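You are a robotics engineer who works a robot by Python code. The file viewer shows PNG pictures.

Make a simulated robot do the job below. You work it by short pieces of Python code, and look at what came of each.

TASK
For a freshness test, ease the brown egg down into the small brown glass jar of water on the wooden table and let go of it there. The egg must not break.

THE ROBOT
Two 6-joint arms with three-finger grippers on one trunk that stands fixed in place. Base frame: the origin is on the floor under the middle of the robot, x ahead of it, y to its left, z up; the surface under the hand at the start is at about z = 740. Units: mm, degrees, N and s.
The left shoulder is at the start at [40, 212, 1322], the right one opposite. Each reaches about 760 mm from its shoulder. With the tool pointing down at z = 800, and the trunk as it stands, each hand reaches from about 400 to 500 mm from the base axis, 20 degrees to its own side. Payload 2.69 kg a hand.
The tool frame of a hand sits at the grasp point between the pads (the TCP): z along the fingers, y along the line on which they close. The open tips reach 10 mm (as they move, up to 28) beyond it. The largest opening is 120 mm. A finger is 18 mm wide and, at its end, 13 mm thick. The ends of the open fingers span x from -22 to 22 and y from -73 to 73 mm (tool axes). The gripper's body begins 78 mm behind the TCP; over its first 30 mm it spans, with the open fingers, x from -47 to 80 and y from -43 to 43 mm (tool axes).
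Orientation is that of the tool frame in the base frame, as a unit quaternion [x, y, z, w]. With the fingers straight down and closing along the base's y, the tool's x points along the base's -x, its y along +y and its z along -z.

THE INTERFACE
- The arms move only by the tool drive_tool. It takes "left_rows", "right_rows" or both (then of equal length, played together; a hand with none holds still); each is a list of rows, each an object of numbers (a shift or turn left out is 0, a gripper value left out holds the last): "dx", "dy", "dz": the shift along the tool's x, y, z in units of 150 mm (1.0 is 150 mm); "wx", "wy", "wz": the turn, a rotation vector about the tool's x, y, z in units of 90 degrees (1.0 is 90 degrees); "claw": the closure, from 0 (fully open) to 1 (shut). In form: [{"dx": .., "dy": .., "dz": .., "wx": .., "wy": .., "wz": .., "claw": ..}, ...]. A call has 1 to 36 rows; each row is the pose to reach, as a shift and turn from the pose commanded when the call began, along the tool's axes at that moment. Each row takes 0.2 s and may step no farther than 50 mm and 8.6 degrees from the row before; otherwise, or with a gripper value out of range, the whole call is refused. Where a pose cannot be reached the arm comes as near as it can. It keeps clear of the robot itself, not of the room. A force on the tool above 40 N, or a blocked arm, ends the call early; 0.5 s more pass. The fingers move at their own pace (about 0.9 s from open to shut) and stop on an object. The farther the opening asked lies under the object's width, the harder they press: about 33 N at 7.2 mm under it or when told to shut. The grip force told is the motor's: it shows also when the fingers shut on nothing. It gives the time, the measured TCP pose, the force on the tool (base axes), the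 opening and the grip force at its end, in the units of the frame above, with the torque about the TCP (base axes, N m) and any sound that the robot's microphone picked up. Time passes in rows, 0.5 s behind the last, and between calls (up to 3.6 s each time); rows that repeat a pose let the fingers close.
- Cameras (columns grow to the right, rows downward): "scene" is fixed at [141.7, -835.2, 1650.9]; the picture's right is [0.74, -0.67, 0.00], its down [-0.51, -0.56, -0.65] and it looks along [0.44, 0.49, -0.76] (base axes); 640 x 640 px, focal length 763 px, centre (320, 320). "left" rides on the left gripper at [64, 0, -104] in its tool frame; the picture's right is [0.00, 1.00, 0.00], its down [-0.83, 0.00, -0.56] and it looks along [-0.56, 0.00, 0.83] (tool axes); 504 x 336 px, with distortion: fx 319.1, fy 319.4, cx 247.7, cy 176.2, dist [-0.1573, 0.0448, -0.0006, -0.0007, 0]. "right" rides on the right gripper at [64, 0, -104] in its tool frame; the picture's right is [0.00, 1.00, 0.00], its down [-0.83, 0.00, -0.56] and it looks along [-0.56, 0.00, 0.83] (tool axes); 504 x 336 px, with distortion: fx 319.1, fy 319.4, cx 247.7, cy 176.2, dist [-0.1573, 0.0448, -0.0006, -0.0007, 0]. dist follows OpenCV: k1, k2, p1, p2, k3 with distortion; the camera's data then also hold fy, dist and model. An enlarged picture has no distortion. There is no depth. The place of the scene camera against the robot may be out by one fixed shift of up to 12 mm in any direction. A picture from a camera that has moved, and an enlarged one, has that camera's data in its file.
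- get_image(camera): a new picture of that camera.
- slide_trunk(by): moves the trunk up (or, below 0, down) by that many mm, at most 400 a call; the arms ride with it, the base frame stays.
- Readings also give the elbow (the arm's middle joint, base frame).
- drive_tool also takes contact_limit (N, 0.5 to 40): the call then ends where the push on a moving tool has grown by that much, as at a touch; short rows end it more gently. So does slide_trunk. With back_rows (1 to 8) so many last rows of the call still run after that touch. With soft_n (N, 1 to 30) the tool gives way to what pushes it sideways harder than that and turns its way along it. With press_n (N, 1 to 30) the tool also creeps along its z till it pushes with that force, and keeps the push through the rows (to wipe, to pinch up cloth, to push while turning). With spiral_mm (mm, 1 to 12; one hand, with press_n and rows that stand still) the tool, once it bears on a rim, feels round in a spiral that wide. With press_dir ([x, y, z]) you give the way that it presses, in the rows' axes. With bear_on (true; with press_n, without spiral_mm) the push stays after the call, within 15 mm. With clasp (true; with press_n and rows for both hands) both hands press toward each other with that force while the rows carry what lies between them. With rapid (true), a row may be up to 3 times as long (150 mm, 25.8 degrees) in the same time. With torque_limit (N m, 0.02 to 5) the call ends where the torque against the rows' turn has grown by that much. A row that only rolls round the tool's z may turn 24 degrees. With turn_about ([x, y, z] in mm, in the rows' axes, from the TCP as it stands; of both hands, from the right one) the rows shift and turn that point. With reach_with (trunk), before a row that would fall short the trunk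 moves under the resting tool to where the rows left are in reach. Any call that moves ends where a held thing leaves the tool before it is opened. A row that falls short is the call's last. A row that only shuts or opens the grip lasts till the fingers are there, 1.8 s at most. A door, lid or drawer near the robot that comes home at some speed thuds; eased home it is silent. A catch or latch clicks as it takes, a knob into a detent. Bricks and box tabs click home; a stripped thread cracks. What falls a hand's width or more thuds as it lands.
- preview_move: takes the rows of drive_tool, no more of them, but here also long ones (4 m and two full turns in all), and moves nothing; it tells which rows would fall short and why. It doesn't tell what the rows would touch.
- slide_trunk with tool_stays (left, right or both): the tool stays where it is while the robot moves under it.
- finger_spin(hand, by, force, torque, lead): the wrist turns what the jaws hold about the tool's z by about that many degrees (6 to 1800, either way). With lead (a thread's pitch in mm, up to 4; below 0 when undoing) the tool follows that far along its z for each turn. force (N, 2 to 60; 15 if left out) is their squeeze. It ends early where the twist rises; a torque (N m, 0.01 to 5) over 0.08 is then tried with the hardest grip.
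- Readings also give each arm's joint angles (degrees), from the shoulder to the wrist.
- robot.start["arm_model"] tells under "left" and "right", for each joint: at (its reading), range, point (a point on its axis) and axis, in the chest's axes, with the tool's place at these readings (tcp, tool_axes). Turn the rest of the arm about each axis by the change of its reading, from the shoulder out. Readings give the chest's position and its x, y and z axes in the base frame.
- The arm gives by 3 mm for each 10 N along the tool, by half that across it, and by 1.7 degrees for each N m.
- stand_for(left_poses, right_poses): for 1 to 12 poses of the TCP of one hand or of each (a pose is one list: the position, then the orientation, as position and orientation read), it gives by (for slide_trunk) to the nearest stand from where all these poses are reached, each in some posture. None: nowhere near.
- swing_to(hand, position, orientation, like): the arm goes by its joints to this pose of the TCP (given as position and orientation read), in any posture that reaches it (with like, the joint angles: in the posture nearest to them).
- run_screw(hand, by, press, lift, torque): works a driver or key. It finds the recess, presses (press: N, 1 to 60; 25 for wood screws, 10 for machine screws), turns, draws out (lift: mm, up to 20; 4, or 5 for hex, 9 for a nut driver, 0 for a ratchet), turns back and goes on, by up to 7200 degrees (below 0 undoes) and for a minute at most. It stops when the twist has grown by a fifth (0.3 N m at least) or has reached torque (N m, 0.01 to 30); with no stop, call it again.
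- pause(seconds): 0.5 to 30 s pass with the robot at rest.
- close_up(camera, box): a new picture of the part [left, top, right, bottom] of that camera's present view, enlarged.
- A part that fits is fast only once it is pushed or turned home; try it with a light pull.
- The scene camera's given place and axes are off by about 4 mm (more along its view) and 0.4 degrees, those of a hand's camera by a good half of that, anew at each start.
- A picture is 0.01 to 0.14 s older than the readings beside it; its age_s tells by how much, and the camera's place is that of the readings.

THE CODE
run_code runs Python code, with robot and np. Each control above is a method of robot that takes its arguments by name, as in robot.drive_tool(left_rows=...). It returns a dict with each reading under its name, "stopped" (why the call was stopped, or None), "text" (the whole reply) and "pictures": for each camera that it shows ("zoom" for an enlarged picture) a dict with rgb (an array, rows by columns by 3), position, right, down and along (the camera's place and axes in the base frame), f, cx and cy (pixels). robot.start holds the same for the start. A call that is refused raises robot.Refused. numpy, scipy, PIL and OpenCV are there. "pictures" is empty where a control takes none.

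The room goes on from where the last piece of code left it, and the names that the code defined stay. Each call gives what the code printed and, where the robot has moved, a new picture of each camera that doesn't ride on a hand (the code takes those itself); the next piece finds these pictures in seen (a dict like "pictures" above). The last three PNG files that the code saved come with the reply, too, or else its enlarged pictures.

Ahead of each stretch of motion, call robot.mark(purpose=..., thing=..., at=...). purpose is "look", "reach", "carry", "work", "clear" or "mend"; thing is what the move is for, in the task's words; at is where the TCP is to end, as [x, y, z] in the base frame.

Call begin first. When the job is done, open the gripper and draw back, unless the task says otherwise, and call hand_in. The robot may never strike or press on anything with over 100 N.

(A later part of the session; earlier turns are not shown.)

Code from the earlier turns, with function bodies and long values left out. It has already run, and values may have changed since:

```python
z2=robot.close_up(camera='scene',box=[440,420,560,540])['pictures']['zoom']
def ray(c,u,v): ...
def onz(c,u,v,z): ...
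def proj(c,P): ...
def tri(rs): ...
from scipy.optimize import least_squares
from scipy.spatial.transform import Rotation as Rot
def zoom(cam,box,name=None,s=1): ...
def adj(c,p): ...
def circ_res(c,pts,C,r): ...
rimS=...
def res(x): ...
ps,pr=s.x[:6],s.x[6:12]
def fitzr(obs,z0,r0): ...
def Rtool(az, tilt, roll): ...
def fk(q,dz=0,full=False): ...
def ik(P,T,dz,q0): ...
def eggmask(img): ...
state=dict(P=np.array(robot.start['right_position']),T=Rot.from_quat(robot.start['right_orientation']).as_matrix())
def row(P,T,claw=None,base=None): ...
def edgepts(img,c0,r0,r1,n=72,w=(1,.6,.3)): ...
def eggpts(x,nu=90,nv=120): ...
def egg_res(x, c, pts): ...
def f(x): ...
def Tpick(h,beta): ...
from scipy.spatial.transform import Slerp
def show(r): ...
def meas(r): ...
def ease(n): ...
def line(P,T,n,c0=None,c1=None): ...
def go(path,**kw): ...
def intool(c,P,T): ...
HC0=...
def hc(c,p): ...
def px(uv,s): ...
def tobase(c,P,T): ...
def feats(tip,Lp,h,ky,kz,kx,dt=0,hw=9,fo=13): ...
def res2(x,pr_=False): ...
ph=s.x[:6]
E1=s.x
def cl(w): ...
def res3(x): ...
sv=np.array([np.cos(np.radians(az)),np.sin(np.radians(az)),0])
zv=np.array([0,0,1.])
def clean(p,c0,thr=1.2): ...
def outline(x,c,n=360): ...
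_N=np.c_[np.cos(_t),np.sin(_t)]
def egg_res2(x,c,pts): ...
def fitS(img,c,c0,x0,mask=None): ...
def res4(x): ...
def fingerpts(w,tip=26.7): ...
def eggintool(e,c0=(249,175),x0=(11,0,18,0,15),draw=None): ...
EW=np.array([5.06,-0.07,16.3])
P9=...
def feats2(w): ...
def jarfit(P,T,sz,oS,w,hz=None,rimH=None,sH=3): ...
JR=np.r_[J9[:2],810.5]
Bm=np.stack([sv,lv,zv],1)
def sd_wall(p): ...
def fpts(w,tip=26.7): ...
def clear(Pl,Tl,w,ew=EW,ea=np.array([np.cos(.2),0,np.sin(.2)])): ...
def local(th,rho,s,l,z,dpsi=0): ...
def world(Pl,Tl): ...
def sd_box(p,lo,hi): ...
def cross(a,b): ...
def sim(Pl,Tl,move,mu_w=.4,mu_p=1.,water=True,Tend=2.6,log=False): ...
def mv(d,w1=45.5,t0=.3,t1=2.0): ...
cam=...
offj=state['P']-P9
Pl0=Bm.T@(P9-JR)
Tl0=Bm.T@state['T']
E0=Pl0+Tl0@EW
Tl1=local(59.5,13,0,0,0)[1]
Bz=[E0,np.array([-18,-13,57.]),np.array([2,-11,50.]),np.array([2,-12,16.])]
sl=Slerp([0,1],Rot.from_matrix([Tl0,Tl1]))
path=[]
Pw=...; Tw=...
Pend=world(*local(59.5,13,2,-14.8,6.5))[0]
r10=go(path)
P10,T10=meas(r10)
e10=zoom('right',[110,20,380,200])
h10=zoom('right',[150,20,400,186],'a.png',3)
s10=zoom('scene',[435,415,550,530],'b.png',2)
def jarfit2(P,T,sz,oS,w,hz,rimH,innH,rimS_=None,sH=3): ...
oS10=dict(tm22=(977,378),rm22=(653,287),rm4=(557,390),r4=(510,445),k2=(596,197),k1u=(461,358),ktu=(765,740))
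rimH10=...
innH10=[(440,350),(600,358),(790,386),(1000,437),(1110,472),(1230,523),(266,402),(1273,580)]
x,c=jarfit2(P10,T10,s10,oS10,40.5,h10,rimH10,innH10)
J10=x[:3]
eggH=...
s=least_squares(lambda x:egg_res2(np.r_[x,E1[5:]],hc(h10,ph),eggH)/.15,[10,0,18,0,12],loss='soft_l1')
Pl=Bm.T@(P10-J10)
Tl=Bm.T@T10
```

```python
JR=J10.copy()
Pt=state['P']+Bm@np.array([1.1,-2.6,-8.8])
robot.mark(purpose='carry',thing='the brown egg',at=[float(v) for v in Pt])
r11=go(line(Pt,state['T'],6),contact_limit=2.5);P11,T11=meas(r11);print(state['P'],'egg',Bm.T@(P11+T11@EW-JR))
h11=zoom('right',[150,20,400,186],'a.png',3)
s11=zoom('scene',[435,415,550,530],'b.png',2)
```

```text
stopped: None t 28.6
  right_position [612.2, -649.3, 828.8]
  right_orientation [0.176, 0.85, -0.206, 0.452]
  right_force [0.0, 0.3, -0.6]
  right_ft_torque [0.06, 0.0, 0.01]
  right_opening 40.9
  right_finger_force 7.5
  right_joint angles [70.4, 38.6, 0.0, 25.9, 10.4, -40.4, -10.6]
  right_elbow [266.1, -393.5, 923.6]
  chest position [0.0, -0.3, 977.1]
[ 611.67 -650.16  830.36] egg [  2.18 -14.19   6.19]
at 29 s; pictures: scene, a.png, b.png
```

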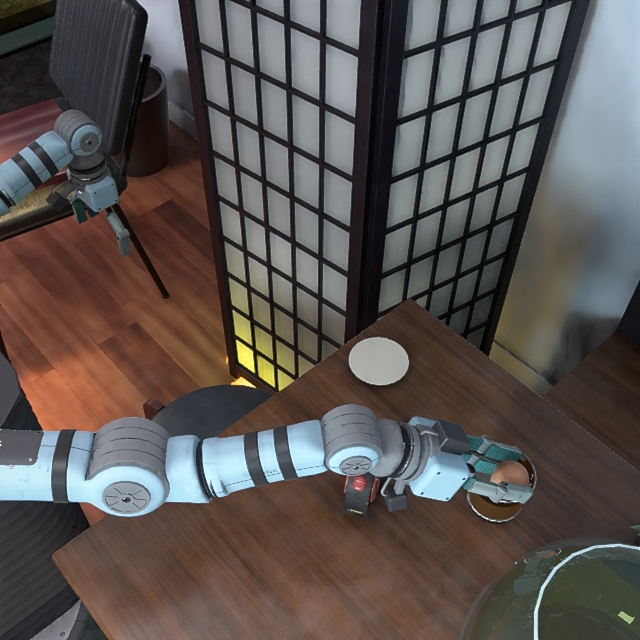

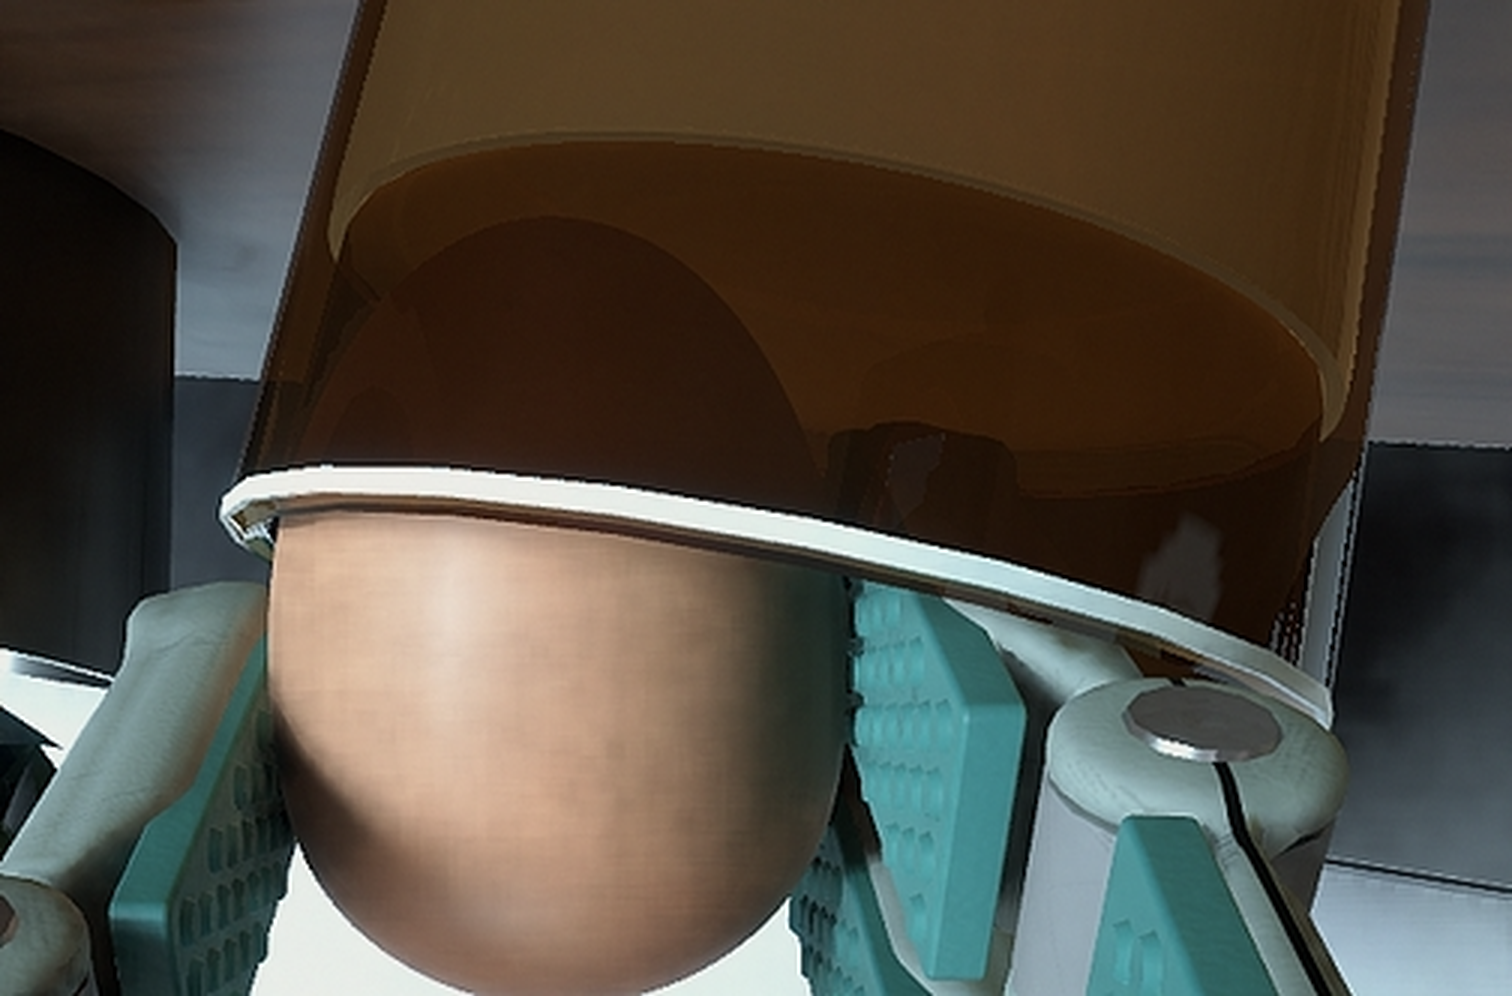

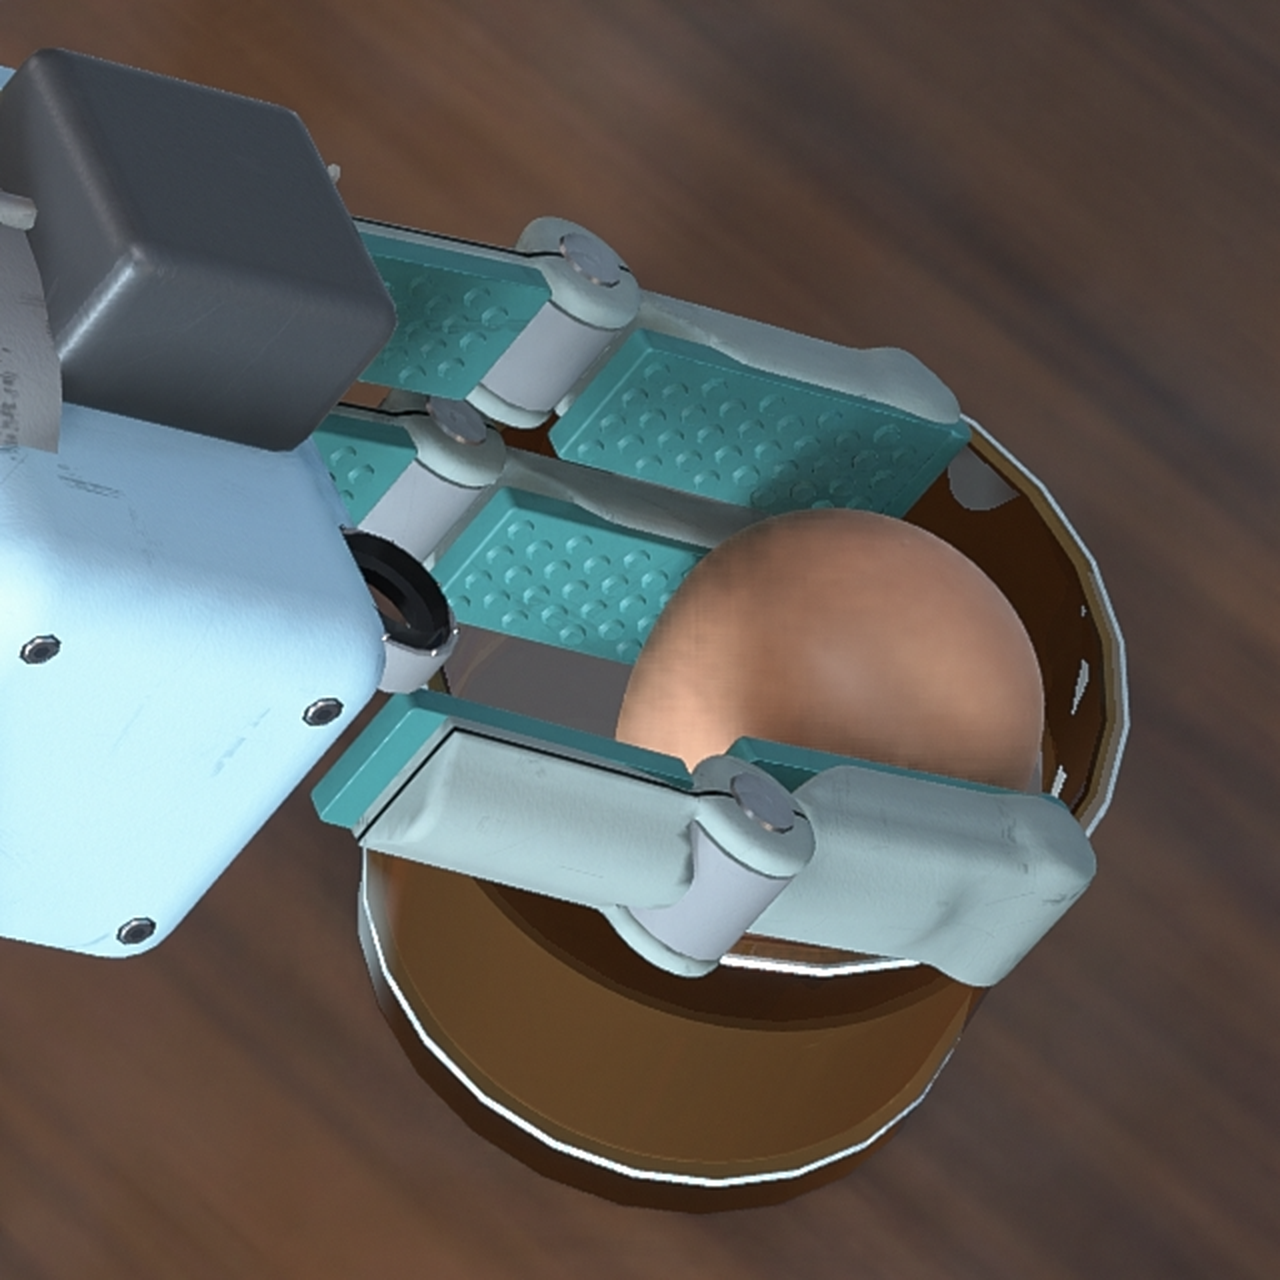

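```python
oS11=dict(tm22=(971,434),rm22=(646,347),rm4=(551,452),r4=(505,504),k2=(588,259),k1u=(456,420),ktu=(763,803))
rimH11=[(440,467),(325,464),(245,477),(219,502),(234,541),(580,479),(720,499),(860,526),(1010,561),(1155,603),(1268,648),(1328,690),(1334,720)]
innH11=[(440,516),(600,532),(790,565),(1000,614),(1110,643)]
x,c=jarfit2(P11,T11,s11,oS11,40.5,h11,rimH11,innH11);print(x,c);J11=x[:3]
Pl=Bm.T@(P11-J11);Tl=Bm.T@T11;print('egg',Pl+Tl@EW,clear(Pl,Tl,40.5))
for d in([0,2,0],[0,4,0],[0,6,0],[0,8,0],[.5,4,.3],[1,6,.6],[1,8,1.3],[1,10,2.3],[1,10,4]): print(d,clear(Pl+d,Tl,42.2))
print(sim(Pl,Tl,mv([1,9,1.6],43.8),log=True))
```

```text
[ 627.33 -644.91  809.28   40.29   33.76    2.86   -1.57   -0.64] 23.27371896052289
egg [  2.03 -13.65   7.02] {'thumb': 2.7, 'f1': 2.5, 'egg': 1.5}
[0, 2, 0] {'thumb': 3.0, 'f1': 1.4, 'egg': 3.4}
[0, 4, 0] {'thumb': 3.4, 'f1': 0.8, 'egg': 5.4}
[0, 6, 0] {'thumb': 3.8, 'f1': 0.1, 'egg': 7.4}
[0, 8, 0] {'thumb': 4.2, 'f1': -0.8, 'egg': 9.4}
[0.5, 4, 0.3] {'thumb': 3.7, 'f1': 1.2, 'egg': 5.5}
[1, 6, 0.6] {'thumb': 4.3, 'f1': 1.0, 'egg': 7.5}
[1, 8, 1.3] {'thumb': 5.4, 'f1': 0.7, 'egg': 9.5}
[1, 10, 2.3] {'thumb': 6.7, 'f1': 0.6, 'egg': 11.6}
[1, 10, 4] {'thumb': 8.4, 'f1': 1.9, 'egg': 11.8}
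0.0 [  2.03 -13.65   7.02] -24.7 [-0.31 -0.22 -0.92]
0.1 [  2.   -15.51  -5.  ] -37.3 [-0.29 -0.01 -0.96]
0.2 [  1.92 -15.42  -5.01] -37.4 [-0.26 -0.04 -0.96]
0.3 [  2.59 -15.29  -5.25] -37.2 [-0.35 -0.06 -0.94]
0.4 [  3.02 -15.01  -5.77] -37.2 [-0.41 -0.07 -0.91]
0.5 [  2.3  -15.02  -7.07] -39.3 [-0.29 -0.04 -0.96]
0.6 [  1.21 -15.05  -8.63] -41.6 [-0.08  0.02 -1.  ]
0.7 [  0.49 -14.98 -10.5 ] -43.4 [ 0.1   0.08 -0.99]
0.8 [  0.32 -14.77 -12.79] -45.4 [ 0.16  0.15 -0.98]
0.9 [  0.34 -14.35 -16.2 ] -48.5 [ 0.1   0.26 -0.96]
{'v': np.float64(0.29), 't': 0.98, 'free': (0.93, np.float64(-50.3)), 'vwall': np.float64(0.11), 'Fjar': np.float64(1.84)}
at 29 s; pictures: none, as the robot has not moved
```

```python
P0=state['P'];Pt=P0+Bm@np.array([0.6,-1.3,0]);Tc=state['T']
robot.mark(purpose='carry',thing='the brown egg',at=[float(v) for v in Pt])
r12=go([(P0+.7*(Pt-P0),Tc,None),(Pt,Tc,None),(Pt,Tc,cl(41.6))]);P12,T12=meas(r12);print(state['P'],'egg',Bm.T@(P12+T12@EW-J11));print(r12['text'][-200:])
h12=zoom('right',[140,0,410,180],'a.png',3)
s12=zoom('scene',[435,415,550,530],'b.png',2)
```

```text
stopped: None t 29.4
  right_position [612.5, -650.5, 829.0]
  right_orientation [0.176, 0.85, -0.206, 0.452]
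  right_force [0.0, 1.1, -0.1]
  right_ft_torque [0.0, 0.03, -0.01]
  right_opening 40.9
  right_finger_force 7.6
  right_joint angles [70.8, 38.8, 0.0, 25.1, 10.6, -40.0, -11.1]
  right_elbow [264.0, -393.7, 925.8]
  chest position [0.0, -0.1, 977.1]
[ 611.38 -651.56  830.36] egg [  2.98 -14.44   7.22]
t the tool's z of: [190.0, -160.0]
trunk travel left (down, up): [-104.0, 394.0]
chest position: [0.0, -0.1, 977.1]
chest axes: [[1.0, 0.0002, -0.0003], [-0.0002, 1.0, -0.0001], [0.0003, 0.0001, 1.0]]
at 29 s; pictures: scene, a.png, b.png
```

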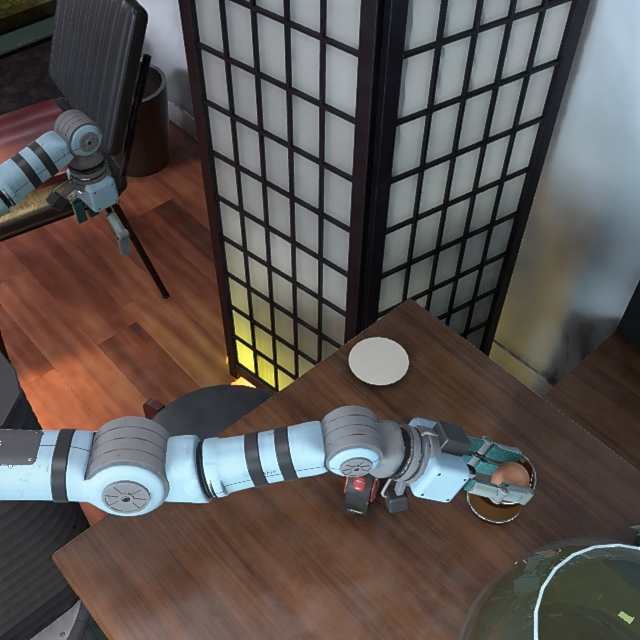

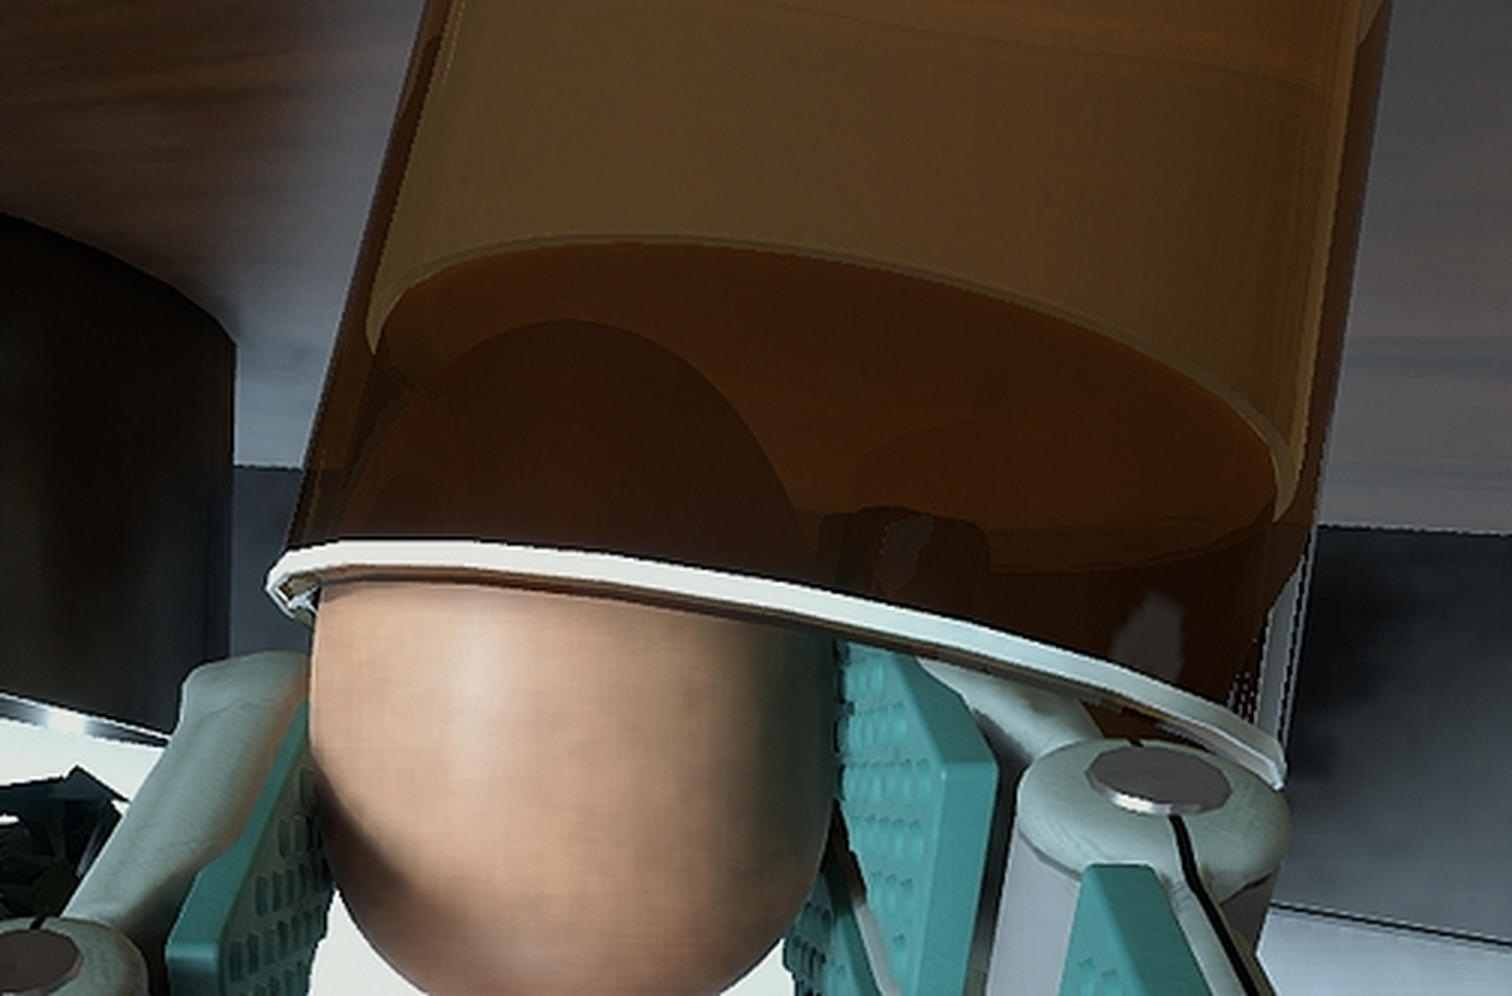

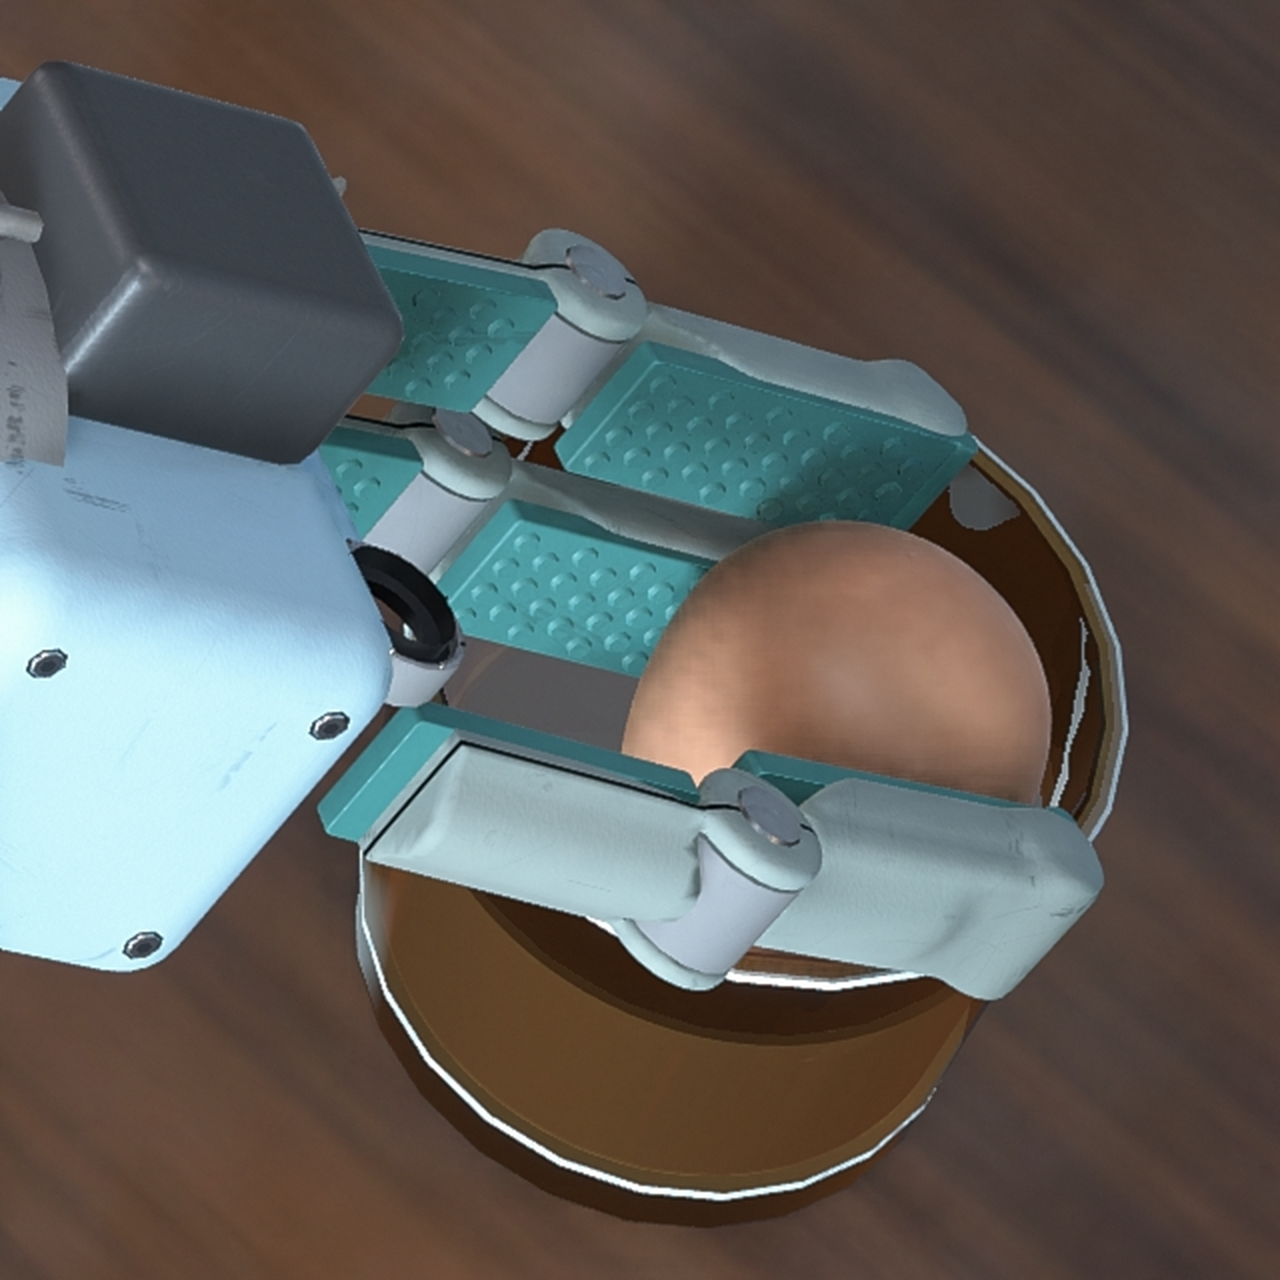

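```python
robot.mark(purpose='clear',thing='the brown egg',at=[float(v) for v in Pt])
r13=go([(Pt,Tc,cl(44.0))]);P13,T13=meas(r13);print(r13['text'][-200:])
h13=zoom('right',[140,0,410,180],'a.png',3)
s13=zoom('scene',[435,415,550,530],'b.png',2)
```

```text
stopped: None t 30.0
  right_position [612.6, -650.9, 828.8]
  right_orientation [0.177, 0.849, -0.207, 0.452]
  right_force [0.8, -0.6, 0.9]
  right_ft_torque [0.02, 0.03, 0.0]
  right_opening 44.2
  right_finger_force 0.1
  right_joint angles [71.1, 38.7, 0.0, 24.6, 10.5, -39.8, -11.2]
  right_elbow [265.0, -396.3, 929.6]
  chest position [0.0, -0.3, 977.1]
t the tool's z of: [190.0, -160.0]
trunk travel left (down, up): [-104.0, 394.0]
chest position: [0.0, -0.3, 977.1]
chest axes: [[1.0, -0.0002, -0.0003], [0.0002, 1.0, 0.0001], [0.0003, -0.0001, 1.0]]
at 30 s; pictures: scene, a.png, b.png
```

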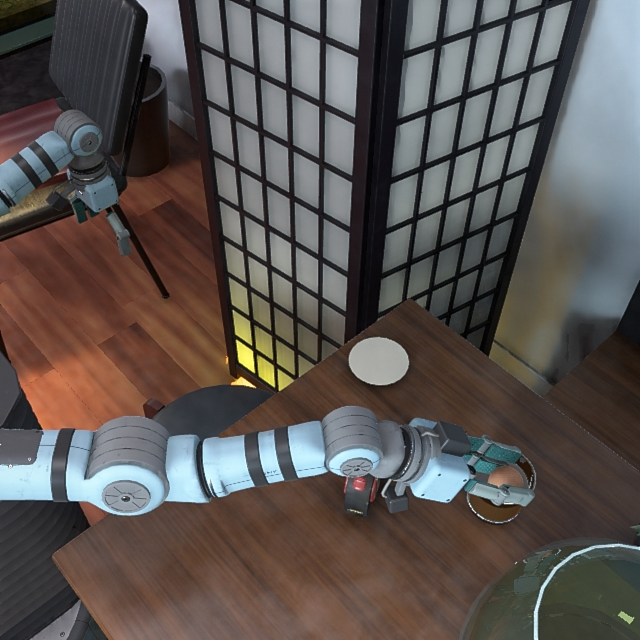

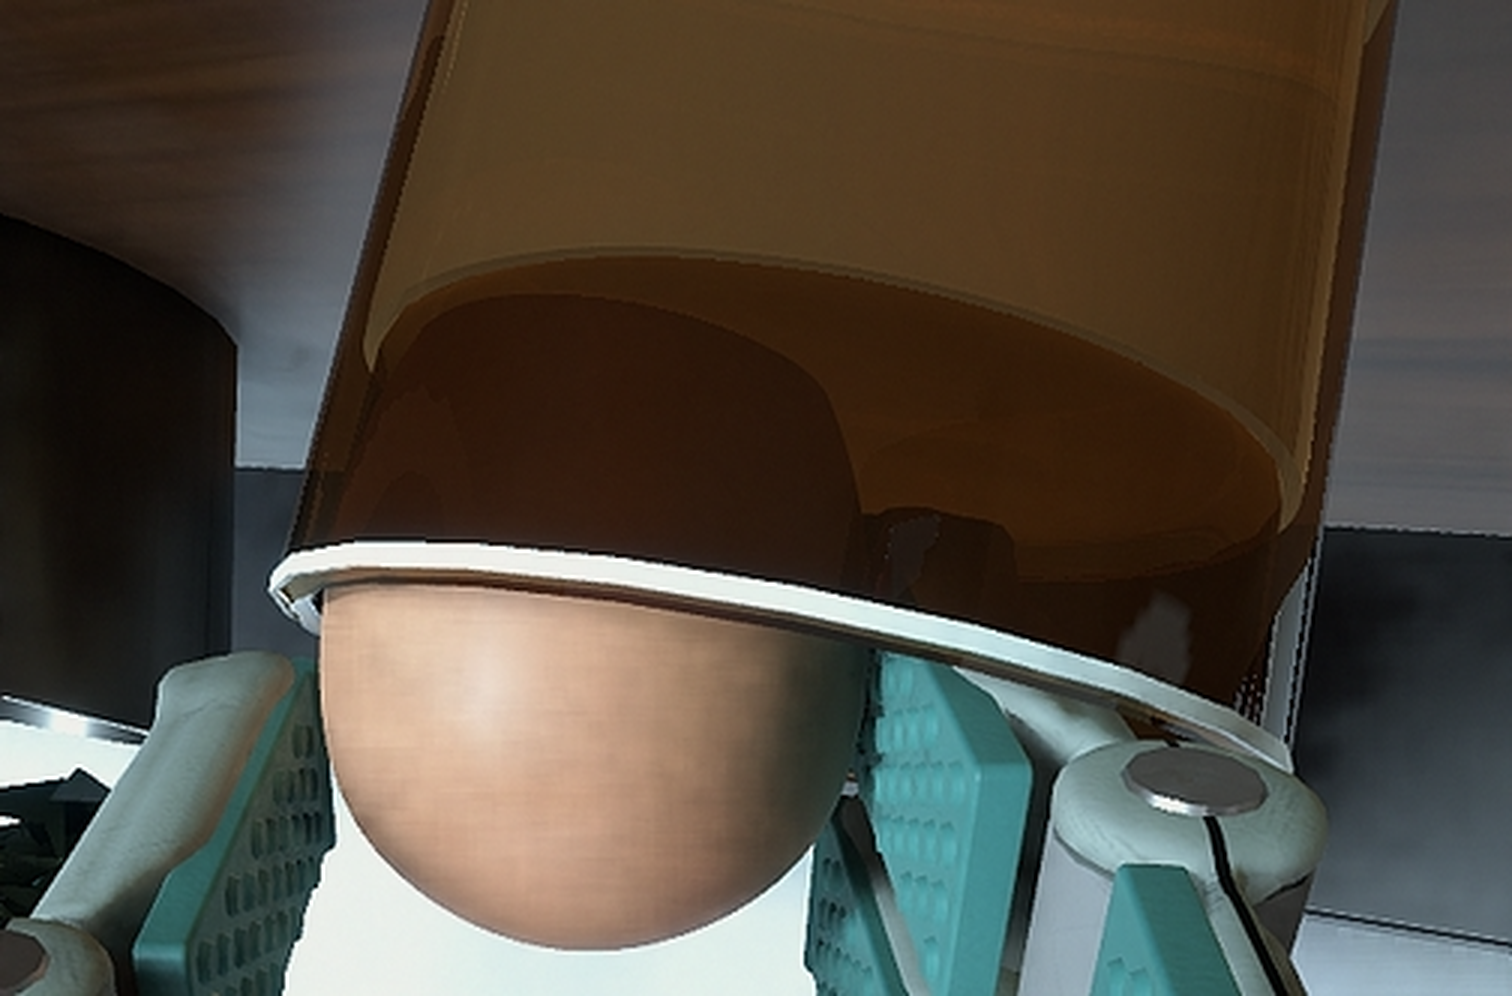

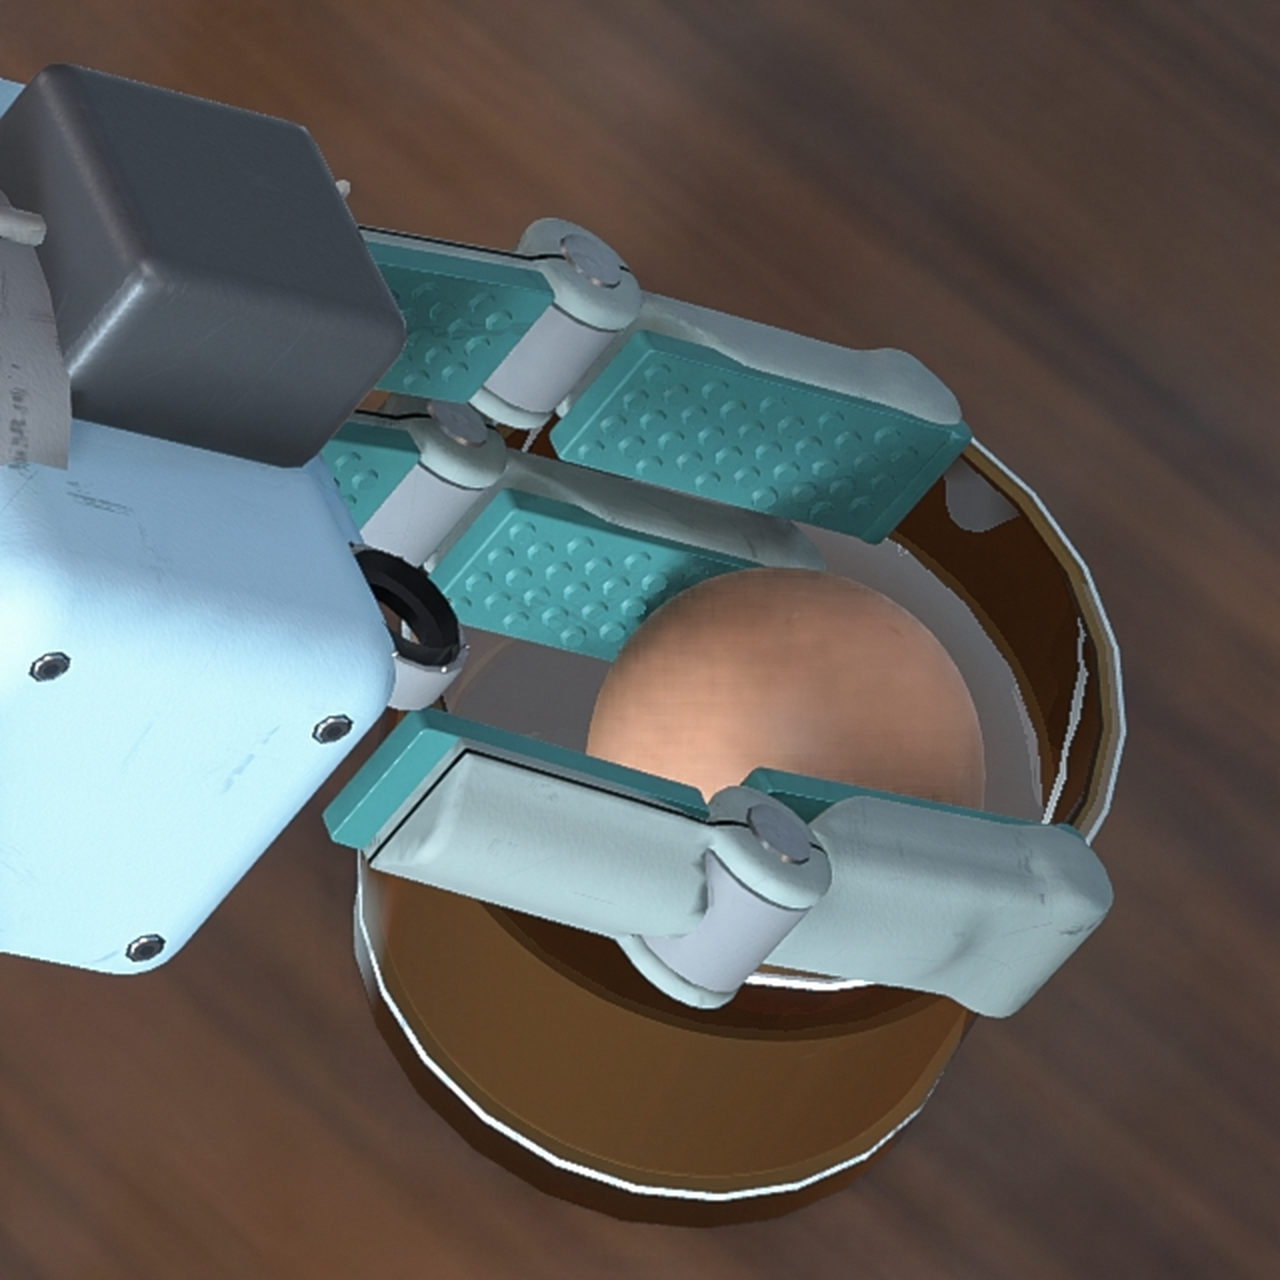

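```python
S_=adj(s13,ps);sh=onz(S_,718/2,1197/2,751.5)-onz(S_,716/2,1183/2,751.5);print('jar shift',sh)
JR=0.5*(J10+J11)+sh
Pl=Bm.T@(P13-JR);Tl=Bm.T@T13
ds=[np.array([0,d,max(0,d-3.5)*.35]) for d in np.arange(1,12)*0.6]
for d in ds[::2]: print(d,clear(Pl+d,Tl,44.2))
P0=state['P'];path=[(P0+Bm@d,Tc,None) for d in ds]
robot.mark(purpose='clear',thing='the brown egg',at=[float(v) for v in path[-1][0]])
r14=go(path);P14,T14=meas(r14);print(r14['text'][-260:]);print(Bm.T@(P14-P13))
h14=zoom('right',[140,0,410,180],'a.png',3)
s14=zoom('scene',[435,415,550,530],'b.png',2)
```

```text
jar shift [-1.18 -1.25  0.  ]
[0.  0.6 0. ] {'thumb': 2.4, 'f1': 1.6, 'egg': 2.4}
[0.  1.8 0. ] {'thumb': 2.6, 'f1': 1.2, 'egg': 3.5}
[0. 3. 0.] {'thumb': 2.8, 'f1': 0.8, 'egg': 4.7}
[0.   4.2  0.25] {'thumb': 3.3, 'f1': 0.5, 'egg': 5.9}
[0.   5.4  0.66] {'thumb': 3.9, 'f1': 0.4, 'egg': 7.2}
[0.   6.6  1.08] {'thumb': 4.6, 'f1': 0.2, 'egg': 8.4}
stopped: None t 32.4
  right_position [615.2, -647.2, 830.0]
  right_orientation [0.176, 0.85, -0.206, 0.452]
  right_force [-0.1, -1.5, 0.4]
  right_ft_torque [-0.01, 0.04, 0.04]
  right_opening 44.2
  right_finger_force 0.1
  right_joint angles [71.8, 38.0, 0.0, 24.0, 9.4, -39.8, -10.6]
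  right_elbow [269.9, -392.4, 931.6]
  chest position [-0.2, -0.4, 977.1]
lbow: [269.9, -392.4, 931.6]
right joints allow a turn about the tool's z of: [180.0, -160.0]
trunk travel left (down, up): [-104.0, 394.0]
chest position: [-0.2, -0.4, 977.1]
chest axes: [[1.0, -0.0001, -0.0001], [0.0001, 1.0, 0.0003], [0.0001, -0.0003, 1.0]]
[-0.11  4.52  1.2 ]
at 33 s; pictures: scene, a.png, b.png
```

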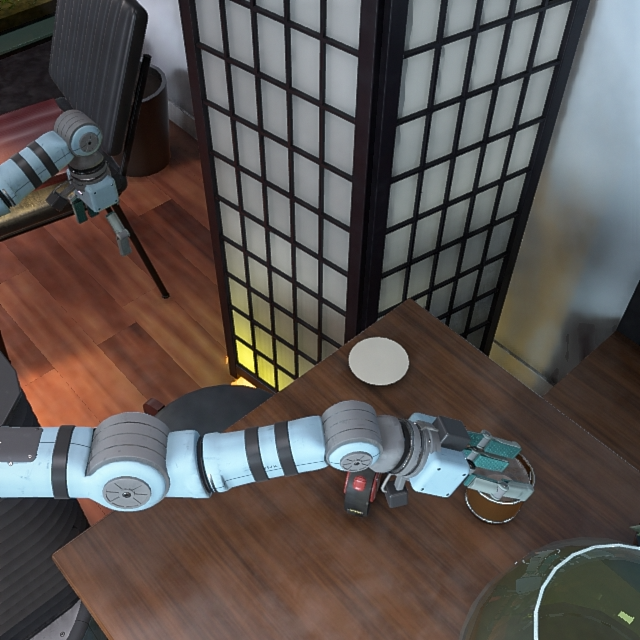

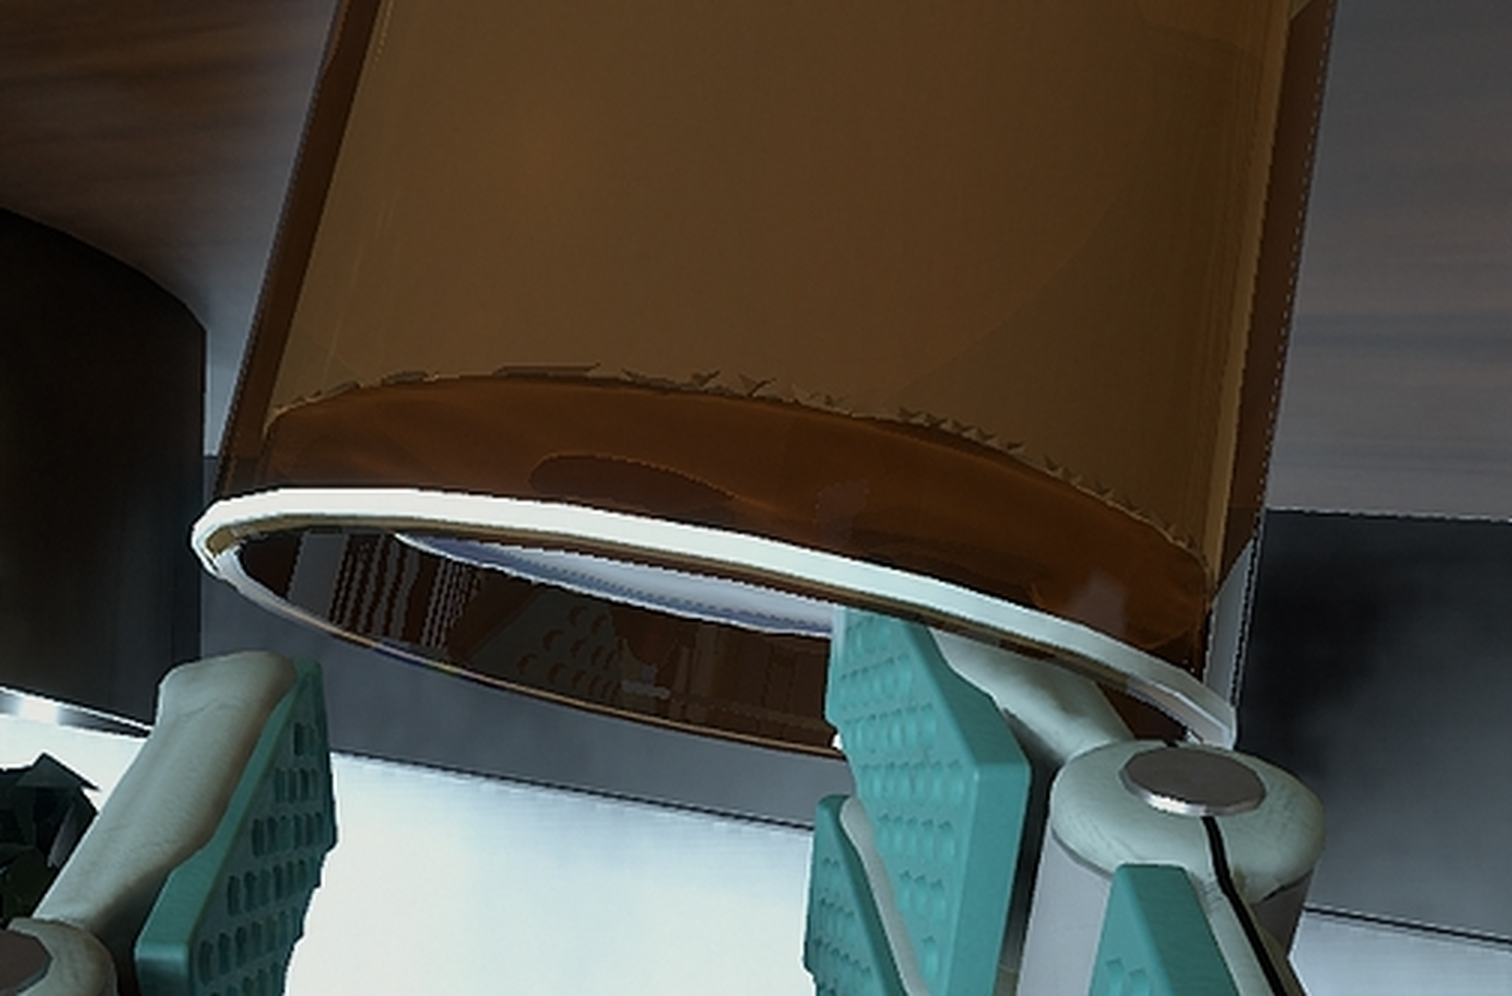

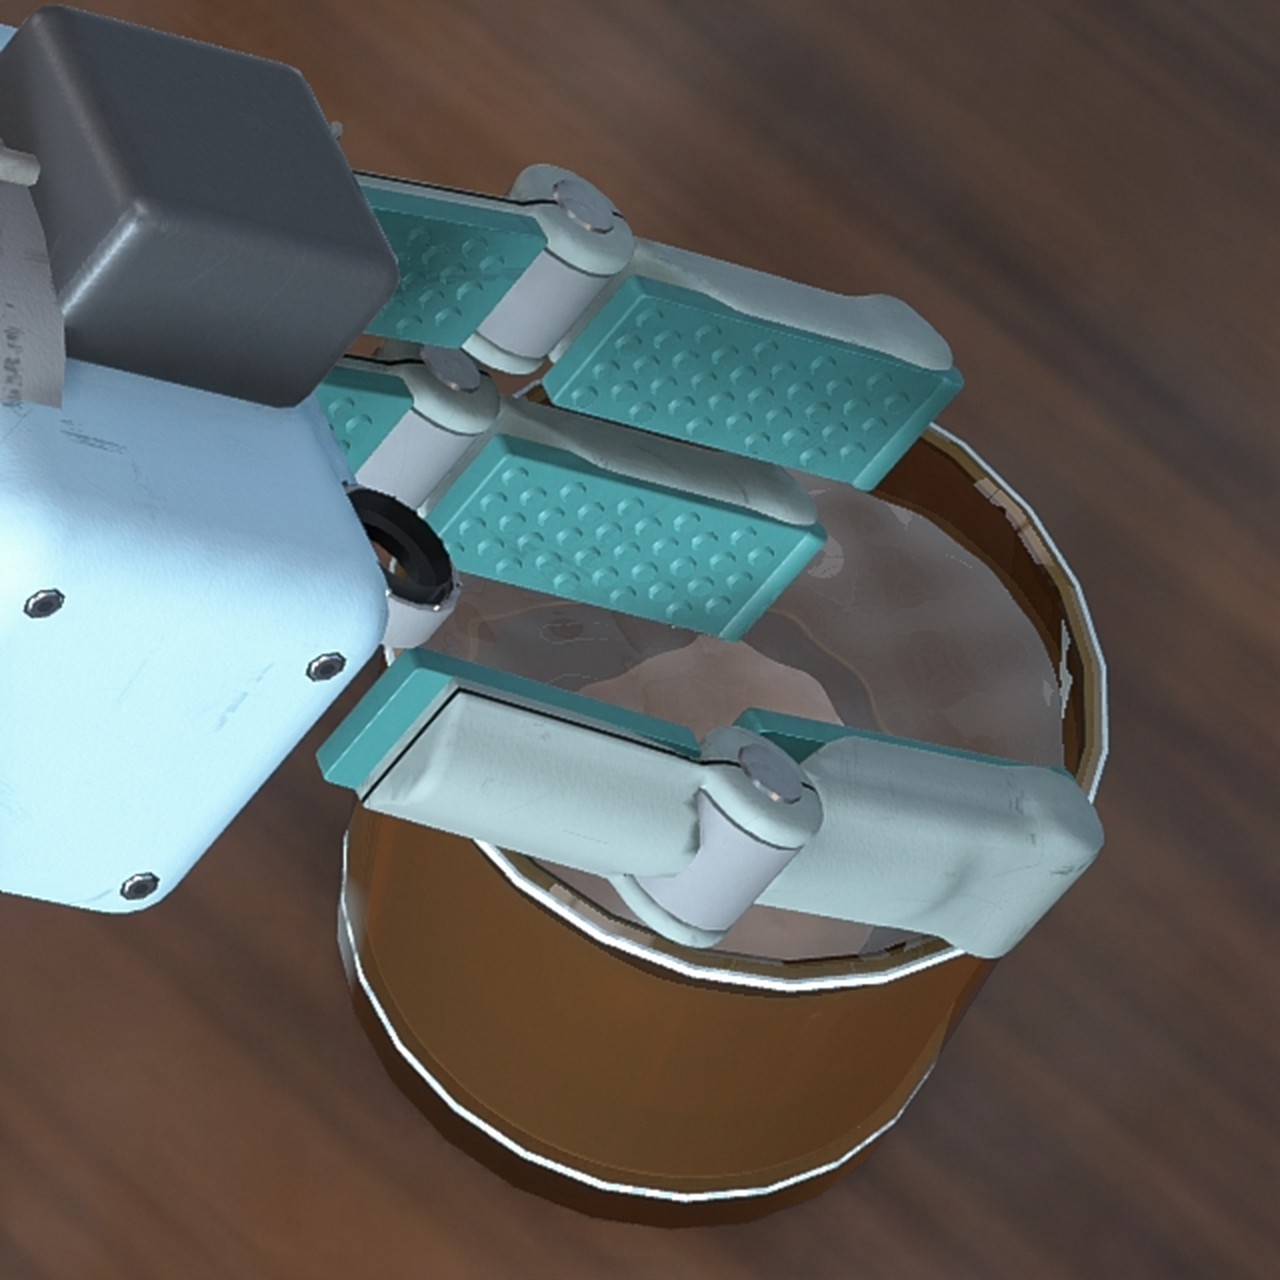

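```python
for rr in(r13,r14): print([k for k in rr if not k.startswith(('left_','right_'))],[l for l in rr['text'].split('\n') if not l.startswith(('left','right','chest','trunk'))])
P0=state['P'];Pe=P0-85*sv+115*zv
B=[P0,P0+55*zv,Pe+45*sv-25*zv,Pe];path=[];ws=[None]*4+[58,80,102,120,120,120,120]
for u,w in zip(ease(11),ws):
    p=(1-u)**3*B[0]+3*u*(1-u)**2*B[1]+3*u*u*(1-u)*B[2]+u**3*B[3]
    path.append((p,Tc,None if w is None else cl(w)))
print([(Bm.T@(p[0]-P0)).round(1) for p in path[:5]])
q,e=ik(Pe,Tc,-345,r14['right_joint angles']);print(q,fk(q,-345,True)[2][3])
pv=robot.preview_move(right_rows=[row(*p) for p in path])['text'];print(pv)
if pv.startswith('every row'):
    robot.mark(purpose='clear',thing='the brown egg',at=[float(v) for v in Pe])
    r15=go(path);print([l for l in r15['text'].split('\n') if not l.startswith(('left','right','chest','trunk'))])
    s15=zoom('scene',[440,420,560,540],'b.png',2)
```

```text
['stopped', 'text', 'time', "right joints allow a turn about the tool's z of", 'trunk travel left (down, up)', 'chest position', 'chest axes', 'pictures'] ['time: 30.0']
['stopped', 'text', 'time', "right joints allow a turn about the tool's z of", 'trunk travel left (down, up)', 'chest position', 'chest axes', 'pictures'] ['time: 32.4']
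[array([-0.1, -0. ,  3.8]), array([-0.9,  0. , 13.9]), array([-3.8,  0. , 28.2]), array([-9.9,  0. , 44.4]), array([-19.6,  -0. ,  60.9])]
[ 58.69  46.04   0.    76.56  15.23 -81.26   1.57] [ 228.11 -423.41  895.05]
every row is in reach
stopped: None t 35.8
  right_position [548.3, -595.7, 944.7]
  right_orientation [0.178, 0.85, -0.208, 0.451]
  right_force [-0.8, 0.2, -0.9]
  right_ft_torque [0.0, 0.0, -0.02]
  right_opening 119.8
  right_finger_force 0.1
  right_joint angles [58.6, 46.0, 0.0, 76.7, 15.2, -81.2, 1.7]
  right_elbow [228.0, -424.3, 893.5]
  chest position [-0.1, -0.3, 977.1]
['time: 35.8']
at 36 s; pictures: scene, b.png
```

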